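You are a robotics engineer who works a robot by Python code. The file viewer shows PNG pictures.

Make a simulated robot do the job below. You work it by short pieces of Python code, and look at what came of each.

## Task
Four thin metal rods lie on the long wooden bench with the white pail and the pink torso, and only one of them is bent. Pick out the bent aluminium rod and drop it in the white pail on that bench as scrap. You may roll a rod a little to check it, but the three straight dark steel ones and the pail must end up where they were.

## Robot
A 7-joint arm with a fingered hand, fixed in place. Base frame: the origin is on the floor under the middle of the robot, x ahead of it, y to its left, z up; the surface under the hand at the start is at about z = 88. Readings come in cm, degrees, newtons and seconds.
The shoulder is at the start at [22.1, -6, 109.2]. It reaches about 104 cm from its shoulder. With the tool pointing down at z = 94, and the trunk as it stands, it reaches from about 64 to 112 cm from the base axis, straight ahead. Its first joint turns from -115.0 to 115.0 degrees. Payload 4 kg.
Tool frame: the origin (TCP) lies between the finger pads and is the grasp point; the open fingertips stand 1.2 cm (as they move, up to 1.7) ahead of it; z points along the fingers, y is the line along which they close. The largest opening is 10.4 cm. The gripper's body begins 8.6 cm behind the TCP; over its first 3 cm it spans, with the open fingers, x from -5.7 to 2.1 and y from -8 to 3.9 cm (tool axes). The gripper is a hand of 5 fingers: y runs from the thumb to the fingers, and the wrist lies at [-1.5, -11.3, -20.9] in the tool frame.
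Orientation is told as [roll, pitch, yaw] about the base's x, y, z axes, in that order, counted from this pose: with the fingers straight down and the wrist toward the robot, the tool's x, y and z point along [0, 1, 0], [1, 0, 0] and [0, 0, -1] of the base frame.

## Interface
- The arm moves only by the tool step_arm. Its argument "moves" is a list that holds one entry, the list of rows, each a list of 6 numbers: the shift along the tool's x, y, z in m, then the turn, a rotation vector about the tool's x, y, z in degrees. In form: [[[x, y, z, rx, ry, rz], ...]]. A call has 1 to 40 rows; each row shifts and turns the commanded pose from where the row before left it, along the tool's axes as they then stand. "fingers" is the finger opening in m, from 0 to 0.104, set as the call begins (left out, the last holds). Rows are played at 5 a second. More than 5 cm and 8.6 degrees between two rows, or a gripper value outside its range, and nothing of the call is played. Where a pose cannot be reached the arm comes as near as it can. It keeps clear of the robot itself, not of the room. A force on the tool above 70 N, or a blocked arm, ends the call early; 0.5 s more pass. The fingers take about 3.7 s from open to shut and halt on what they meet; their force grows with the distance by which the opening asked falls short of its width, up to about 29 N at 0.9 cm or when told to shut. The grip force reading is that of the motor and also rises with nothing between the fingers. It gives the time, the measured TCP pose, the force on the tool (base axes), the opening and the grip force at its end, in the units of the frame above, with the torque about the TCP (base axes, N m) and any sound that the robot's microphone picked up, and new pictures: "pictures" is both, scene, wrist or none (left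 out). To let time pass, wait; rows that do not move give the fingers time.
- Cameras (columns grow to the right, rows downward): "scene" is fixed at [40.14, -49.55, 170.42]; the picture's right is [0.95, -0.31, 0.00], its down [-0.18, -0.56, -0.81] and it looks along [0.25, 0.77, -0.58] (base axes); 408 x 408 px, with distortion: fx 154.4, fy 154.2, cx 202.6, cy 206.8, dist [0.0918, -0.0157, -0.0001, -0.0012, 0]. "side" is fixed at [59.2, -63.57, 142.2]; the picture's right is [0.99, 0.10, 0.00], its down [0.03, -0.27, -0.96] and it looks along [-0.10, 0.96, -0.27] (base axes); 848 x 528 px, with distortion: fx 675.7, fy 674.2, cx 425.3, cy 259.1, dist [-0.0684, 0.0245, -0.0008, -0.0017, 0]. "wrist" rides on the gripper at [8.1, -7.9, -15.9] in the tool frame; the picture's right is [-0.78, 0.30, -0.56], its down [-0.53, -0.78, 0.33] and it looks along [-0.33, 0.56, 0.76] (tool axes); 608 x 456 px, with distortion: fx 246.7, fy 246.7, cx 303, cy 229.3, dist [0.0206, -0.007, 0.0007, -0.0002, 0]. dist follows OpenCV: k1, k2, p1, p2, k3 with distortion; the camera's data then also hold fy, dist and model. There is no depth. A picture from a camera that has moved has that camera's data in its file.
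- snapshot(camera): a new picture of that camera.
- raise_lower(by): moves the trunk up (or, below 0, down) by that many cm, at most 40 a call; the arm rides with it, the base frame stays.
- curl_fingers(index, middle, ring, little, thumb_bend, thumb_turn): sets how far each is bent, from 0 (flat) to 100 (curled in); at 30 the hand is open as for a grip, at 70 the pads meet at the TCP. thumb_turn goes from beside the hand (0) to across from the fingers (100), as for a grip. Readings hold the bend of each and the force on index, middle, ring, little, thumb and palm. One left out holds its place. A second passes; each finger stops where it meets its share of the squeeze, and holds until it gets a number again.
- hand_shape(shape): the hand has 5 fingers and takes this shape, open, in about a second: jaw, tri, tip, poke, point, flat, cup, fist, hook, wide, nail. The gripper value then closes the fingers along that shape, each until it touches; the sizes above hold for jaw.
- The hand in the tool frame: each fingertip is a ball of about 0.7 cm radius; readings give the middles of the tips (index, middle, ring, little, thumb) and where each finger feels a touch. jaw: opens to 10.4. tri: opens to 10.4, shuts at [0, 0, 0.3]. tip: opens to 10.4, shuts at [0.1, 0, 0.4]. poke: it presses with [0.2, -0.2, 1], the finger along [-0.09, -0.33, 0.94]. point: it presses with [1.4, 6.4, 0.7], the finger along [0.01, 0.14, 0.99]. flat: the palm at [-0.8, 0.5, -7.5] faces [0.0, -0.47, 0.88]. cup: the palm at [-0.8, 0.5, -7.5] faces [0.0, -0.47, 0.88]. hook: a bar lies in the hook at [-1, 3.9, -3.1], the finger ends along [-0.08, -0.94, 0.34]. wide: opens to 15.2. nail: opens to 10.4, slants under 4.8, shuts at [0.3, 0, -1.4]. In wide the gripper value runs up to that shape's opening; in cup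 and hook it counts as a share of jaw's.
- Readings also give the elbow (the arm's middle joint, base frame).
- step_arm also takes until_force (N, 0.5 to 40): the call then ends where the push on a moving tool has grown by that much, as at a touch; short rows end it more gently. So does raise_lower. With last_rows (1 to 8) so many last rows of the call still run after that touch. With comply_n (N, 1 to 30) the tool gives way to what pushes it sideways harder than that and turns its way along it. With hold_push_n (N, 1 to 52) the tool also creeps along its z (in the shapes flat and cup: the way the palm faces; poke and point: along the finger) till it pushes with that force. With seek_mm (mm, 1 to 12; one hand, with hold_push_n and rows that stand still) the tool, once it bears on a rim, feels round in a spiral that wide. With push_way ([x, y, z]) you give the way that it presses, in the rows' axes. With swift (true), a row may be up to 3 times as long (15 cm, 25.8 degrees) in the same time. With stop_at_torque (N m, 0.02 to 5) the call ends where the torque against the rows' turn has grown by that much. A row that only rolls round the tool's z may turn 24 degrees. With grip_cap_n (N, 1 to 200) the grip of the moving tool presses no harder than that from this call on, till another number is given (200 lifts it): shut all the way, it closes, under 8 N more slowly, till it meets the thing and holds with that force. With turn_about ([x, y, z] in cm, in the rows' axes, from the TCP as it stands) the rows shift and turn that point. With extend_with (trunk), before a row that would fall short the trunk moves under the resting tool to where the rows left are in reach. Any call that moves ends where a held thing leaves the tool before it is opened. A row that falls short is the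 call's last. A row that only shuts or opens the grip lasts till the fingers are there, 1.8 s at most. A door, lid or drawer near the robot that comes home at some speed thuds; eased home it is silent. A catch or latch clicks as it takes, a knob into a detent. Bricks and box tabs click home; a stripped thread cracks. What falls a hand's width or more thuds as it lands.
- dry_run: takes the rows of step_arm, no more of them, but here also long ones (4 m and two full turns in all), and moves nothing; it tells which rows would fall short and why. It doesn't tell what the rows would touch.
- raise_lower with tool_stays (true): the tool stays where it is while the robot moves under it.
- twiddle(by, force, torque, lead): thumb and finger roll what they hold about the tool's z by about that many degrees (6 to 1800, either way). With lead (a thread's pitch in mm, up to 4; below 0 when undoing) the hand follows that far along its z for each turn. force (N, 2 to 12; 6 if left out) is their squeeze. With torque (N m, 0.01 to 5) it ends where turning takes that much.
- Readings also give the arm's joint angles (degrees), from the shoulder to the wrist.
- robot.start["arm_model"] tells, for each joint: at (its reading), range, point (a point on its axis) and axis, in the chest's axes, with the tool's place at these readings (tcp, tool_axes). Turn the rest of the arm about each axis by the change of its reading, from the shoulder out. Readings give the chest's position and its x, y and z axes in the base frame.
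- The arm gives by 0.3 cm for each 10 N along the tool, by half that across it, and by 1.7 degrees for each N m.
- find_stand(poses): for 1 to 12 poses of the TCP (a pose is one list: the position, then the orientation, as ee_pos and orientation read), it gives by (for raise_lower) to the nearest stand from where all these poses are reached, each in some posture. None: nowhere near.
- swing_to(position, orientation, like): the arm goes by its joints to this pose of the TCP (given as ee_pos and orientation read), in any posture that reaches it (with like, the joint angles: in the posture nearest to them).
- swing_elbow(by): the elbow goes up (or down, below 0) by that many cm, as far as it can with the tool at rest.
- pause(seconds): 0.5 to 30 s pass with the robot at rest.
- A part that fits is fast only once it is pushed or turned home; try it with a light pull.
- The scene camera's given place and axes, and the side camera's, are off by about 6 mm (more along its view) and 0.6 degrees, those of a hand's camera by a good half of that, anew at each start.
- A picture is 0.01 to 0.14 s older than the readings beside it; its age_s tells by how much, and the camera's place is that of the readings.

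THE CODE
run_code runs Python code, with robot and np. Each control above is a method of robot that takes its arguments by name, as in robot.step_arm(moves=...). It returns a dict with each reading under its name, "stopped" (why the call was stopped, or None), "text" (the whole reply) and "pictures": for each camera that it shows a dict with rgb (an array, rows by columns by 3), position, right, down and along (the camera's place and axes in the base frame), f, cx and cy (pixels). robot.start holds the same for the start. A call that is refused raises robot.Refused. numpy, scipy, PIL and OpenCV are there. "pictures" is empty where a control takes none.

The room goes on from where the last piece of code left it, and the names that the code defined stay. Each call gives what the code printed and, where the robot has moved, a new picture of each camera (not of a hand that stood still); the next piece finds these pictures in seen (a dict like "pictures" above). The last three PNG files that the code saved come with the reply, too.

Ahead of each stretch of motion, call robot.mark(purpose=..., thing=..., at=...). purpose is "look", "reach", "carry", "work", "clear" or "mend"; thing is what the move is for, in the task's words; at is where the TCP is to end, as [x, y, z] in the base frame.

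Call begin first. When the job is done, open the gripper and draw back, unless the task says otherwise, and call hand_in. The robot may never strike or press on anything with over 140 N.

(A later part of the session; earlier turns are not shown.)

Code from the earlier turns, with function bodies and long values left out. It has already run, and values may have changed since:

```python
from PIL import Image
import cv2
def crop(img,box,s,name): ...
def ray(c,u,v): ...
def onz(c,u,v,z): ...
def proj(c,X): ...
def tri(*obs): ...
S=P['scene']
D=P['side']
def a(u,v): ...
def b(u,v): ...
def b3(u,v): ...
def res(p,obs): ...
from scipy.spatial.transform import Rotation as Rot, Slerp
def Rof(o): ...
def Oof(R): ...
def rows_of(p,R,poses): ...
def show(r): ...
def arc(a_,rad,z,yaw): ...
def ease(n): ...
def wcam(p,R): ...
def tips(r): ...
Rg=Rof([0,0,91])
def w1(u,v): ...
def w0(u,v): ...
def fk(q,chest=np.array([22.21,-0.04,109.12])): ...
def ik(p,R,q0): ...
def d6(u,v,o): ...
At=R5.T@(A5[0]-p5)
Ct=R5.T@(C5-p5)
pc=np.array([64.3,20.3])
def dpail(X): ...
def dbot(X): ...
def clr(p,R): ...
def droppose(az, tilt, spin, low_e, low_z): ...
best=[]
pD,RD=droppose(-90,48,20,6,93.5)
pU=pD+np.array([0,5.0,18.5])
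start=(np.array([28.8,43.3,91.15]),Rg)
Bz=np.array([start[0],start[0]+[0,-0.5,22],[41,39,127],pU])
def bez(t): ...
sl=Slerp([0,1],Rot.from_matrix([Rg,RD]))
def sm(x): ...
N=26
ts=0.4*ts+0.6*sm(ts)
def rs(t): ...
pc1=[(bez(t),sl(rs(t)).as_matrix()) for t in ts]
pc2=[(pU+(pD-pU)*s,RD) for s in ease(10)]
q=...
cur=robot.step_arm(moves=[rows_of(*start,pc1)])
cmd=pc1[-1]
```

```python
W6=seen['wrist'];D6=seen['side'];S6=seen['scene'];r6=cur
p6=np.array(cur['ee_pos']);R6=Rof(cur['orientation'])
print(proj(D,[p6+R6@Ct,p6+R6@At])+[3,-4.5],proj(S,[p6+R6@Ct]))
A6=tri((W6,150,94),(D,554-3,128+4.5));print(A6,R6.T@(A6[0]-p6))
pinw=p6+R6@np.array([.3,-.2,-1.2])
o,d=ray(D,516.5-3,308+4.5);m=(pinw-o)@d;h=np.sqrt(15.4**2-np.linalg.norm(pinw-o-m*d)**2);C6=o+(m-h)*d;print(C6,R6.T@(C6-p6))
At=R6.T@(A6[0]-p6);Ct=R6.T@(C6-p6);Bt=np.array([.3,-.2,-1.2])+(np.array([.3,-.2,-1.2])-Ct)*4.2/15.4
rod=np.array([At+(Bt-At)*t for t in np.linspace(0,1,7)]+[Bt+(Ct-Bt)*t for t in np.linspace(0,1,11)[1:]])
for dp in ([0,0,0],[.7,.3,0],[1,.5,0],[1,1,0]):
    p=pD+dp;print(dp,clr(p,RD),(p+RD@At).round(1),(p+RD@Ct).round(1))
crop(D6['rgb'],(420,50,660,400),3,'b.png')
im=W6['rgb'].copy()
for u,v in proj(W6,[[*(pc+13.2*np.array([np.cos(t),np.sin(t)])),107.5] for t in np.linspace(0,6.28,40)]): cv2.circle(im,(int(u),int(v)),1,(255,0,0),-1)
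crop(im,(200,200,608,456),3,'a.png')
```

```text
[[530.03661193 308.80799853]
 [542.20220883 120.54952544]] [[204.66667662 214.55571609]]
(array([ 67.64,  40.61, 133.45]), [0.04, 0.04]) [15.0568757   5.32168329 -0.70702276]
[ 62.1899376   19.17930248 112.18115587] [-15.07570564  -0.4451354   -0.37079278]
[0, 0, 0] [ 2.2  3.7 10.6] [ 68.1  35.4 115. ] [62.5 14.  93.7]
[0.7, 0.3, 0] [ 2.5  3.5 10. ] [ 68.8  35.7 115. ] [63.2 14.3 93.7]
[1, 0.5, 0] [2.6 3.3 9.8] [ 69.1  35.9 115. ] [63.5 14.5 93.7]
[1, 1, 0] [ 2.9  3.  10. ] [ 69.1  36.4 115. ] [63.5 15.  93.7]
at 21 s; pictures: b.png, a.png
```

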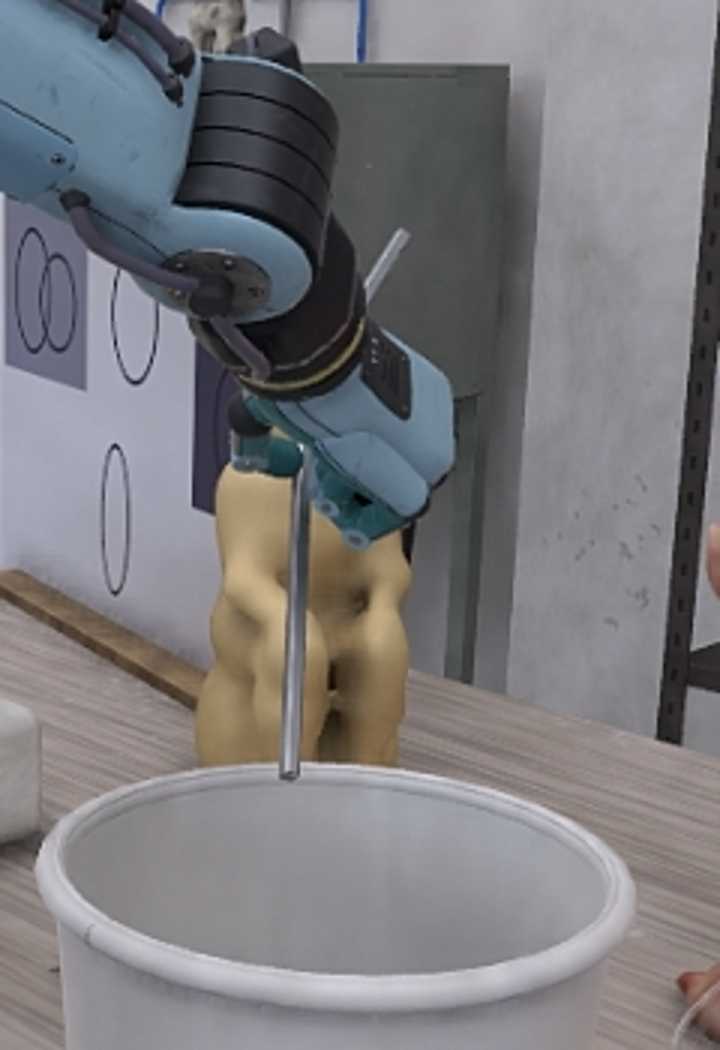

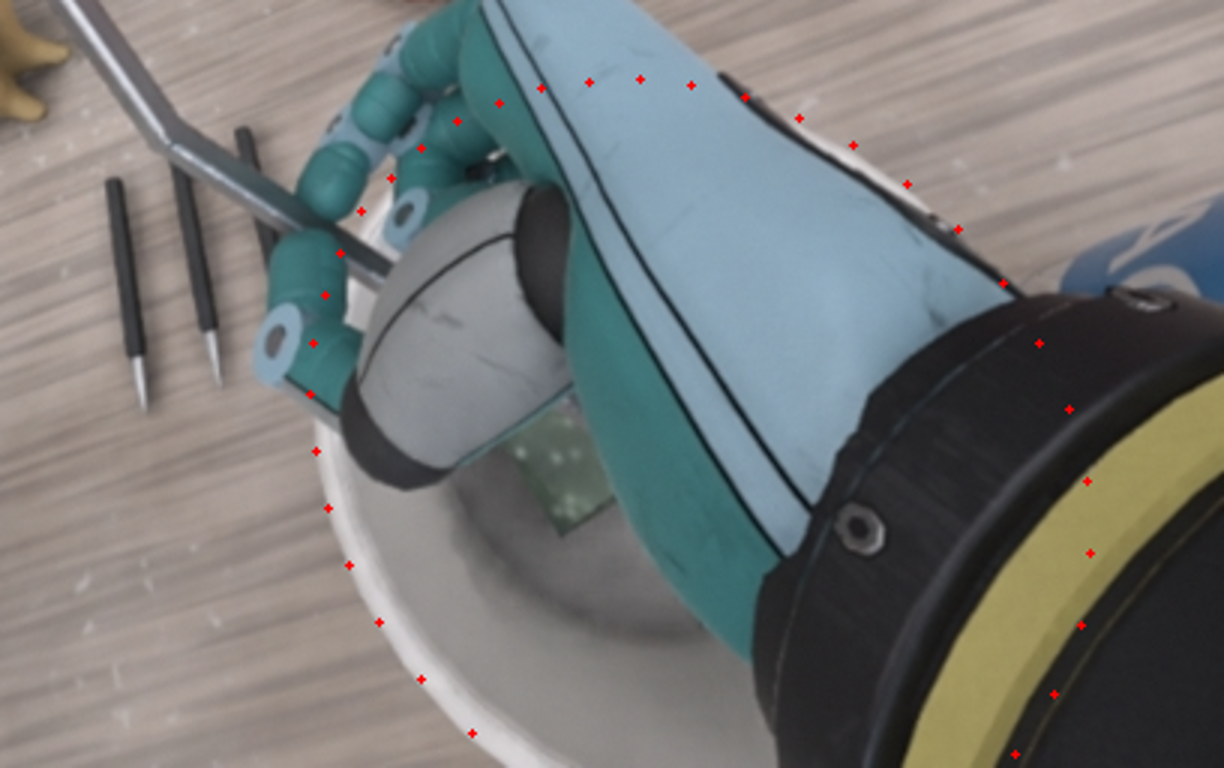

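```python
pE=pD+[.7,.5,0]
robot.mark(purpose="carry",thing="bent aluminium rod",at=[float(x) for x in pE.round(1)])
pc2=[(pU+(pE-pU)*s,RD) for s in ease(10)]
cur=robot.step_arm(moves=[rows_of(*cmd,pc2[:8])]);cmd=pc2[7];print(cur['ee_pos'],cur['contact_force'],cur['stopped'])
if cur['stopped'] is None:
    cur=robot.step_arm(moves=[rows_of(*cmd,pc2[8:])],until_force=3);cmd=pc2[-1]
show(cur)
```

```text
[63.37, 25.37, 107.54] [-0.8, 0.0, -1.0] None
clock: 25.2
ee_pos: [63.35, 24.93, 104.35]
orientation: [49.7, 13.2, 15.3]
contact_force: [-0.4, 0.9, 0.2]
torque: [0.01, 0.04, -0.05]
width: 0.41
grip_force: 5.2
shape: nail
bend: [75.0, 100.0, 100.0, 100.0, 50.0, 100.0]
finger forces: [4.5, 0.0, 0.0, 0.0, 4.2, 0.0]
fingertips: [[0.35, 0.67, -1.42], [-0.92, -0.27, -5.78], [-2.52, -0.47, -6.44], [-3.7, -0.57, -6.87], [0.25, -1.22, -1.48]]
touch: [[0.19, 0.16, -1.13], -, -, -, [0.25, -0.58, -1.4]]
joint angles: [17.3, 21.0, 41.0, 130.8, 95.7, 22.8, -64.0]
elbow: [40.08, -8.75, 147.77]
joints allow a turn about the tool's z of: [0.0, -250.0]
trunk travel left (down, up): [-62.7, 28.3]
chest position: [22.22, -0.02, 109.2]
chest axes: [[1.0, 0.0, -0.0009], [0.0, 1.0, 0.0001], [0.0009, -0.0001, 1.0]]
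at 25 s; pictures: scene, wrist, side
```

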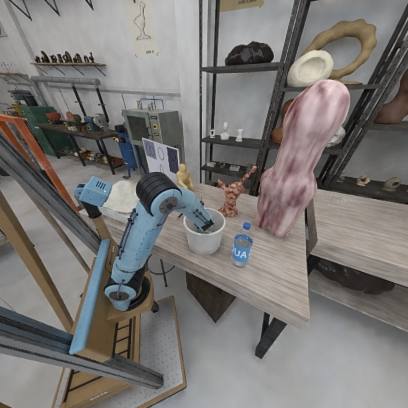

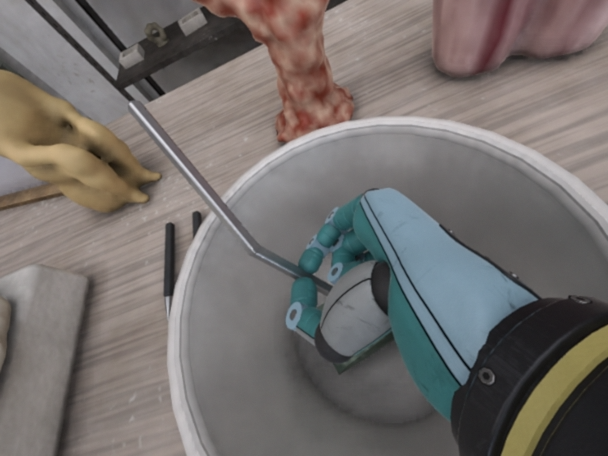

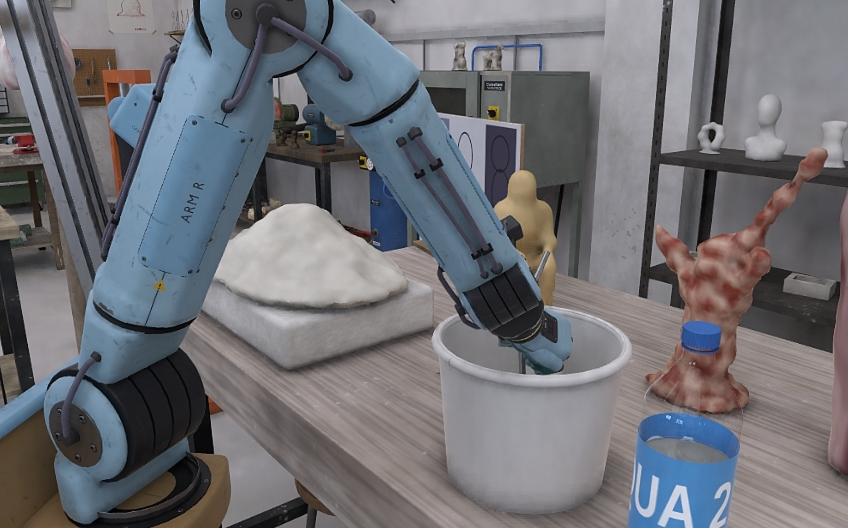

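```python
robot.mark(purpose="clear",thing="bent aluminium rod",at=[62,10,129])
cur=robot.step_arm(moves=[[[0]*6]*2],fingers=0.035);show(cur)
```

```text
clock: 26.9
ee_pos: [63.36, 24.92, 104.37]
orientation: [49.7, 13.0, 15.1]
contact_force: [0.2, 0.0, 0.1]
mean force: [0.03, -0.1, -0.18]
torque: [-0.01, -0.03, 0.0]
width: 3.49
grip_force: 0.0
shape: nail
bend: [67.0, 93.0, 95.0, 97.0, 47.0, 100.0]
finger forces: [0.0, 0.1, 0.0, 0.0, 0.1, 0.0]
fingertips: [[0.17, 2.54, -1.31], [-0.93, -0.42, -4.75], [-2.57, -0.69, -5.43], [-3.57, -0.8, -6.22], [0.14, -2.58, -1.48]]
joint angles: [17.4, 21.0, 41.0, 130.8, 95.7, 22.8, -63.9]
elbow: [40.08, -8.75, 147.77]
joints allow a turn about the tool's z of: [0.0, -250.0]
trunk travel left (down, up): [-62.7, 28.3]
chest position: [22.22, -0.02, 109.2]
chest axes: [[1.0, 0.0, -0.0009], [0.0, 1.0, 0.0001], [0.0009, -0.0001, 1.0]]
at 27 s; pictures: scene, wrist, side
```

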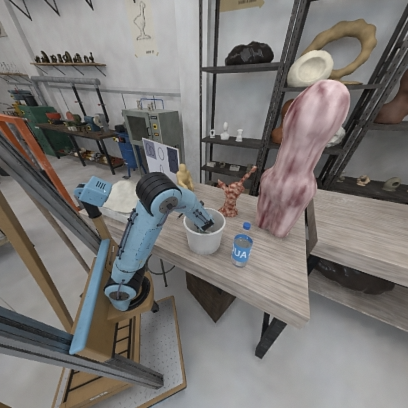

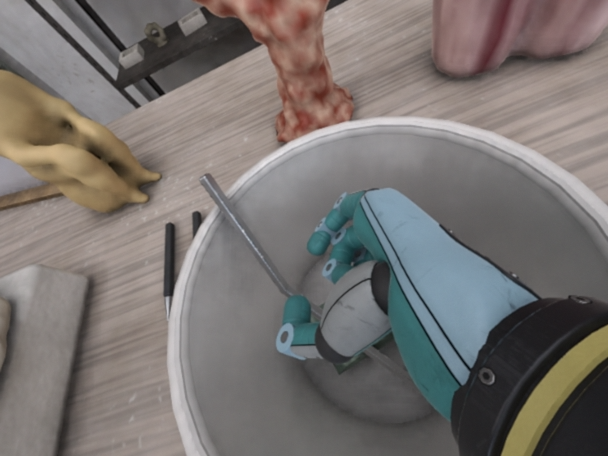

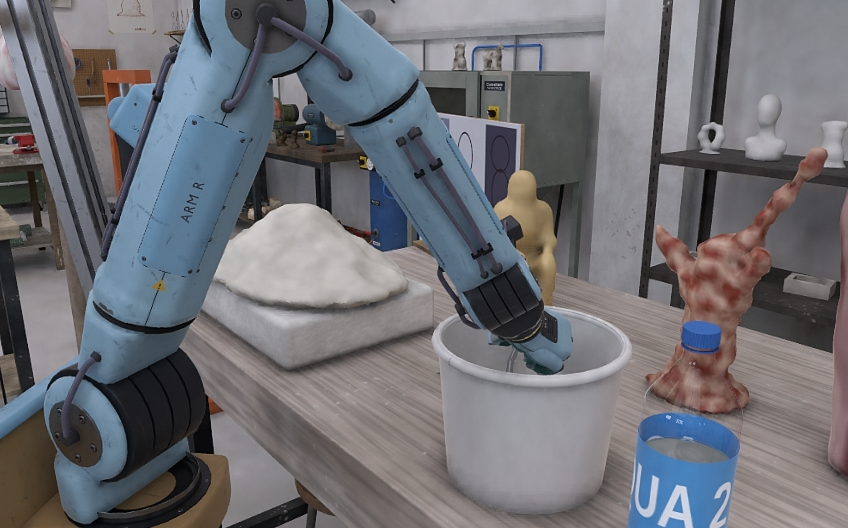

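```python
pF=np.array([66,16,130.]);RF=Rof([0,0,27])
Bz=np.array([pE,pE+[0,-1,11],pF+[-1,4,-4],pF]);sl=Slerp([0,1],Rot.from_matrix([RD,RF]))
ps=[(bez(t),sl(0.5*np.clip((t-.15)/.85,0,1)+0.5*sm((t-.15)/.85)).as_matrix()) for t in ease(13)]
rows=rows_of(*cmd,ps)
cl=np.array([clr(*p) for p in ps]);print(cl[:,0],cl[:,2],max(np.linalg.norm(r[:3]) for r in rows),max(np.linalg.norm(r[3:]) for r in rows))
t=robot.dry_run(moves=[rows])['text'];print(t)
if 'every row' in t and cl[:,0].min()>2.4 and cl[:,2].min()>5:
    robot.mark(purpose="clear",thing="white pail",at=[66,16,130])
    cur=robot.step_arm(moves=[rows],fingers=0.10);show(cur);cmd=ps[-1]
```

```text
[ 3.8  4.6  5.6  7.3  9.4 12.1 15.2 18.  20.  21.2 22.2 22.9 23.3] [10.4 11.  11.9 12.4 12.6 13.6 15.  16.2 17.5 18.7 19.6 20.3 20.5] 0.028561111229627113 7.479100918098138
every row is in reach
fingertips at the last pose, as now bent (base frame): [[68.0, 17.3, 131.4], [65.9, 15.0, 134.8], [66.4, 13.5, 135.6], [66.8, 12.4, 136.3], [63.5, 15.0, 131.5]]
clock: 30.0
ee_pos: [65.91, 16.04, 130.08]
orientation: [0.0, 0.0, 26.9]
contact_force: [0.1, 0.3, 0.2]
torque: [0.0, -0.01, -0.02]
width: 10.13
grip_force: 0.1
shape: nail
bend: [31.0, 93.0, 95.0, 96.0, 33.0, 97.0]
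finger forces: [0.0, 0.0, 0.0, 0.0, 0.0, 0.1]
fingertips: [[0.09, 5.7, 0.3], [-0.9, -0.3, -4.73], [-2.57, -0.69, -5.43], [-3.57, -0.8, -6.22], [-0.02, -5.79, 0.24]]
joint angles: [16.8, -7.4, 36.5, 102.9, 11.2, 46.4, -11.0]
elbow: [20.67, -3.06, 151.67]
joints allow a turn about the tool's z of: [110.0, -130.0]
trunk travel left (down, up): [-62.7, 28.3]
chest position: [22.2, -0.01, 109.2]
chest axes: [[1.0, 0.0, -0.0007], [0.0, 1.0, 0.0], [0.0007, 0.0, 1.0]]
at 30 s; pictures: scene, wrist, side
```

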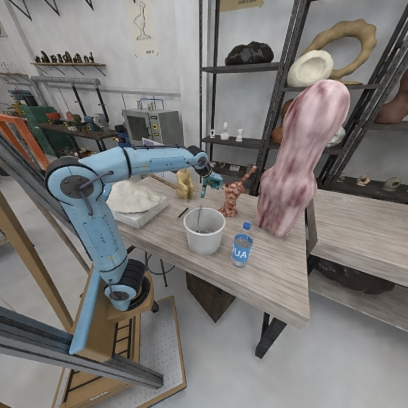

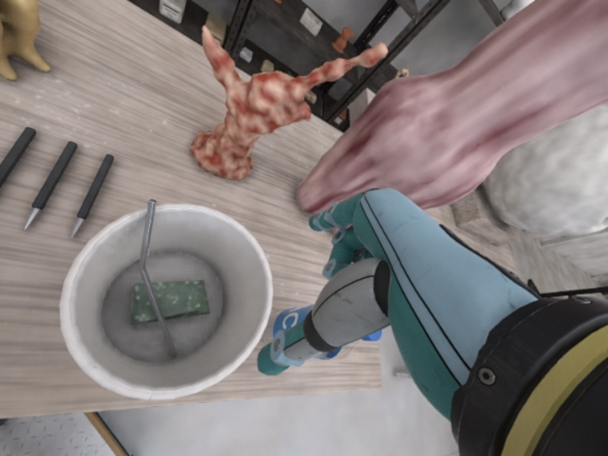

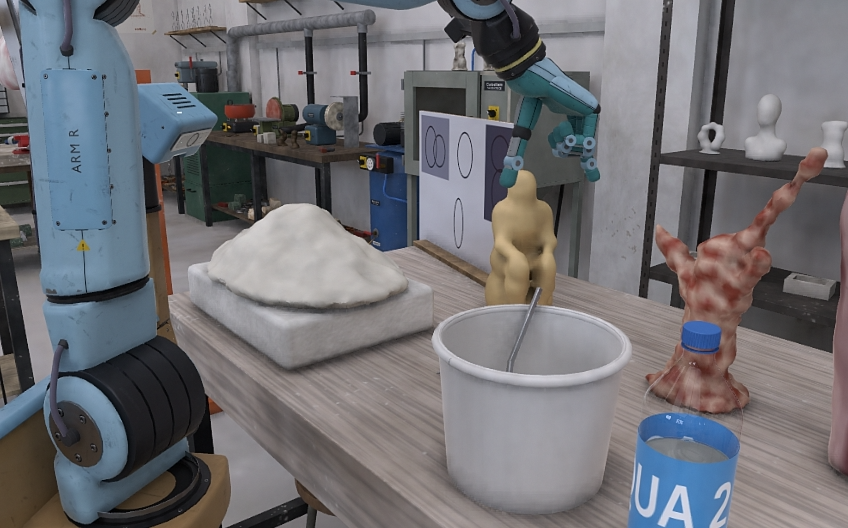

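```python
W7=seen['wrist'];D7=seen['side']
print([onz(*w1(*p),88.6).round(1) for p in [(652,83),(710,133),(768,182),(550,305),(622,358)]])
print([onz(W7,*p,88.6).round(1) for p in [(31,129),(73,143),(110,155),(25,229),(72,237)]])
print('rod low',onz(W7,175,356,89).round(1),'top',tri((W7,153,201),(D,539.5-3,288+4.5)))
df=np.abs(D7['rgb'].astype(int)-D['rgb'].astype(int)).max(2);Image.fromarray(np.clip(df*4,0,255).astype('uint8')).save('a.png')
```

```text
[array([62.5, 61.7, 88.6]), array([66.8, 57.5, 88.6]), array([71.3, 53.2, 88.6]), array([53.7, 44. , 88.6]), array([58. , 39.8, 88.6])]
[array([62.6, 61.4, 88.6]), array([66.9, 57.2, 88.6]), array([71.2, 53. , 88.6]), array([53.7, 43.7, 88.6]), array([58. , 39.6, 88.6])]
rod low [59.9 11.4 89. ] top (array([ 65.99,  32.58, 110.6 ]), [0.04, 0.04])
at 30 s; pictures: a.png
```

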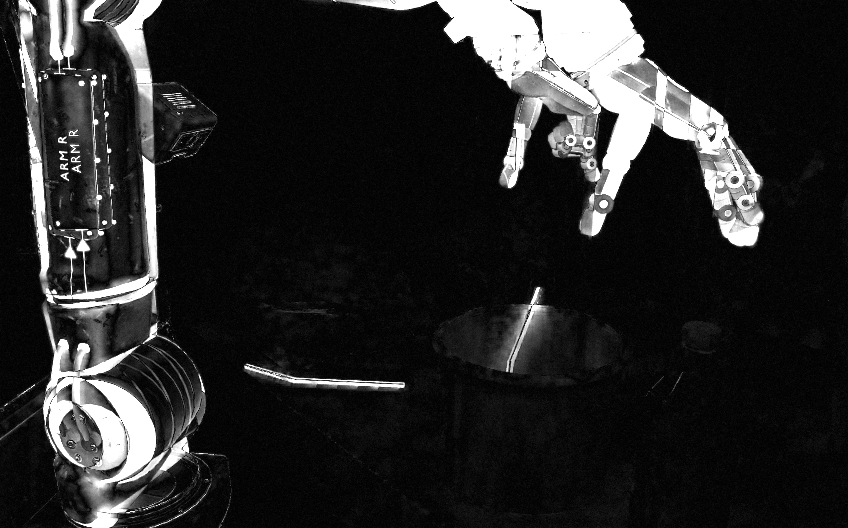

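Request:
hand_in()

```text
Handed in.
```

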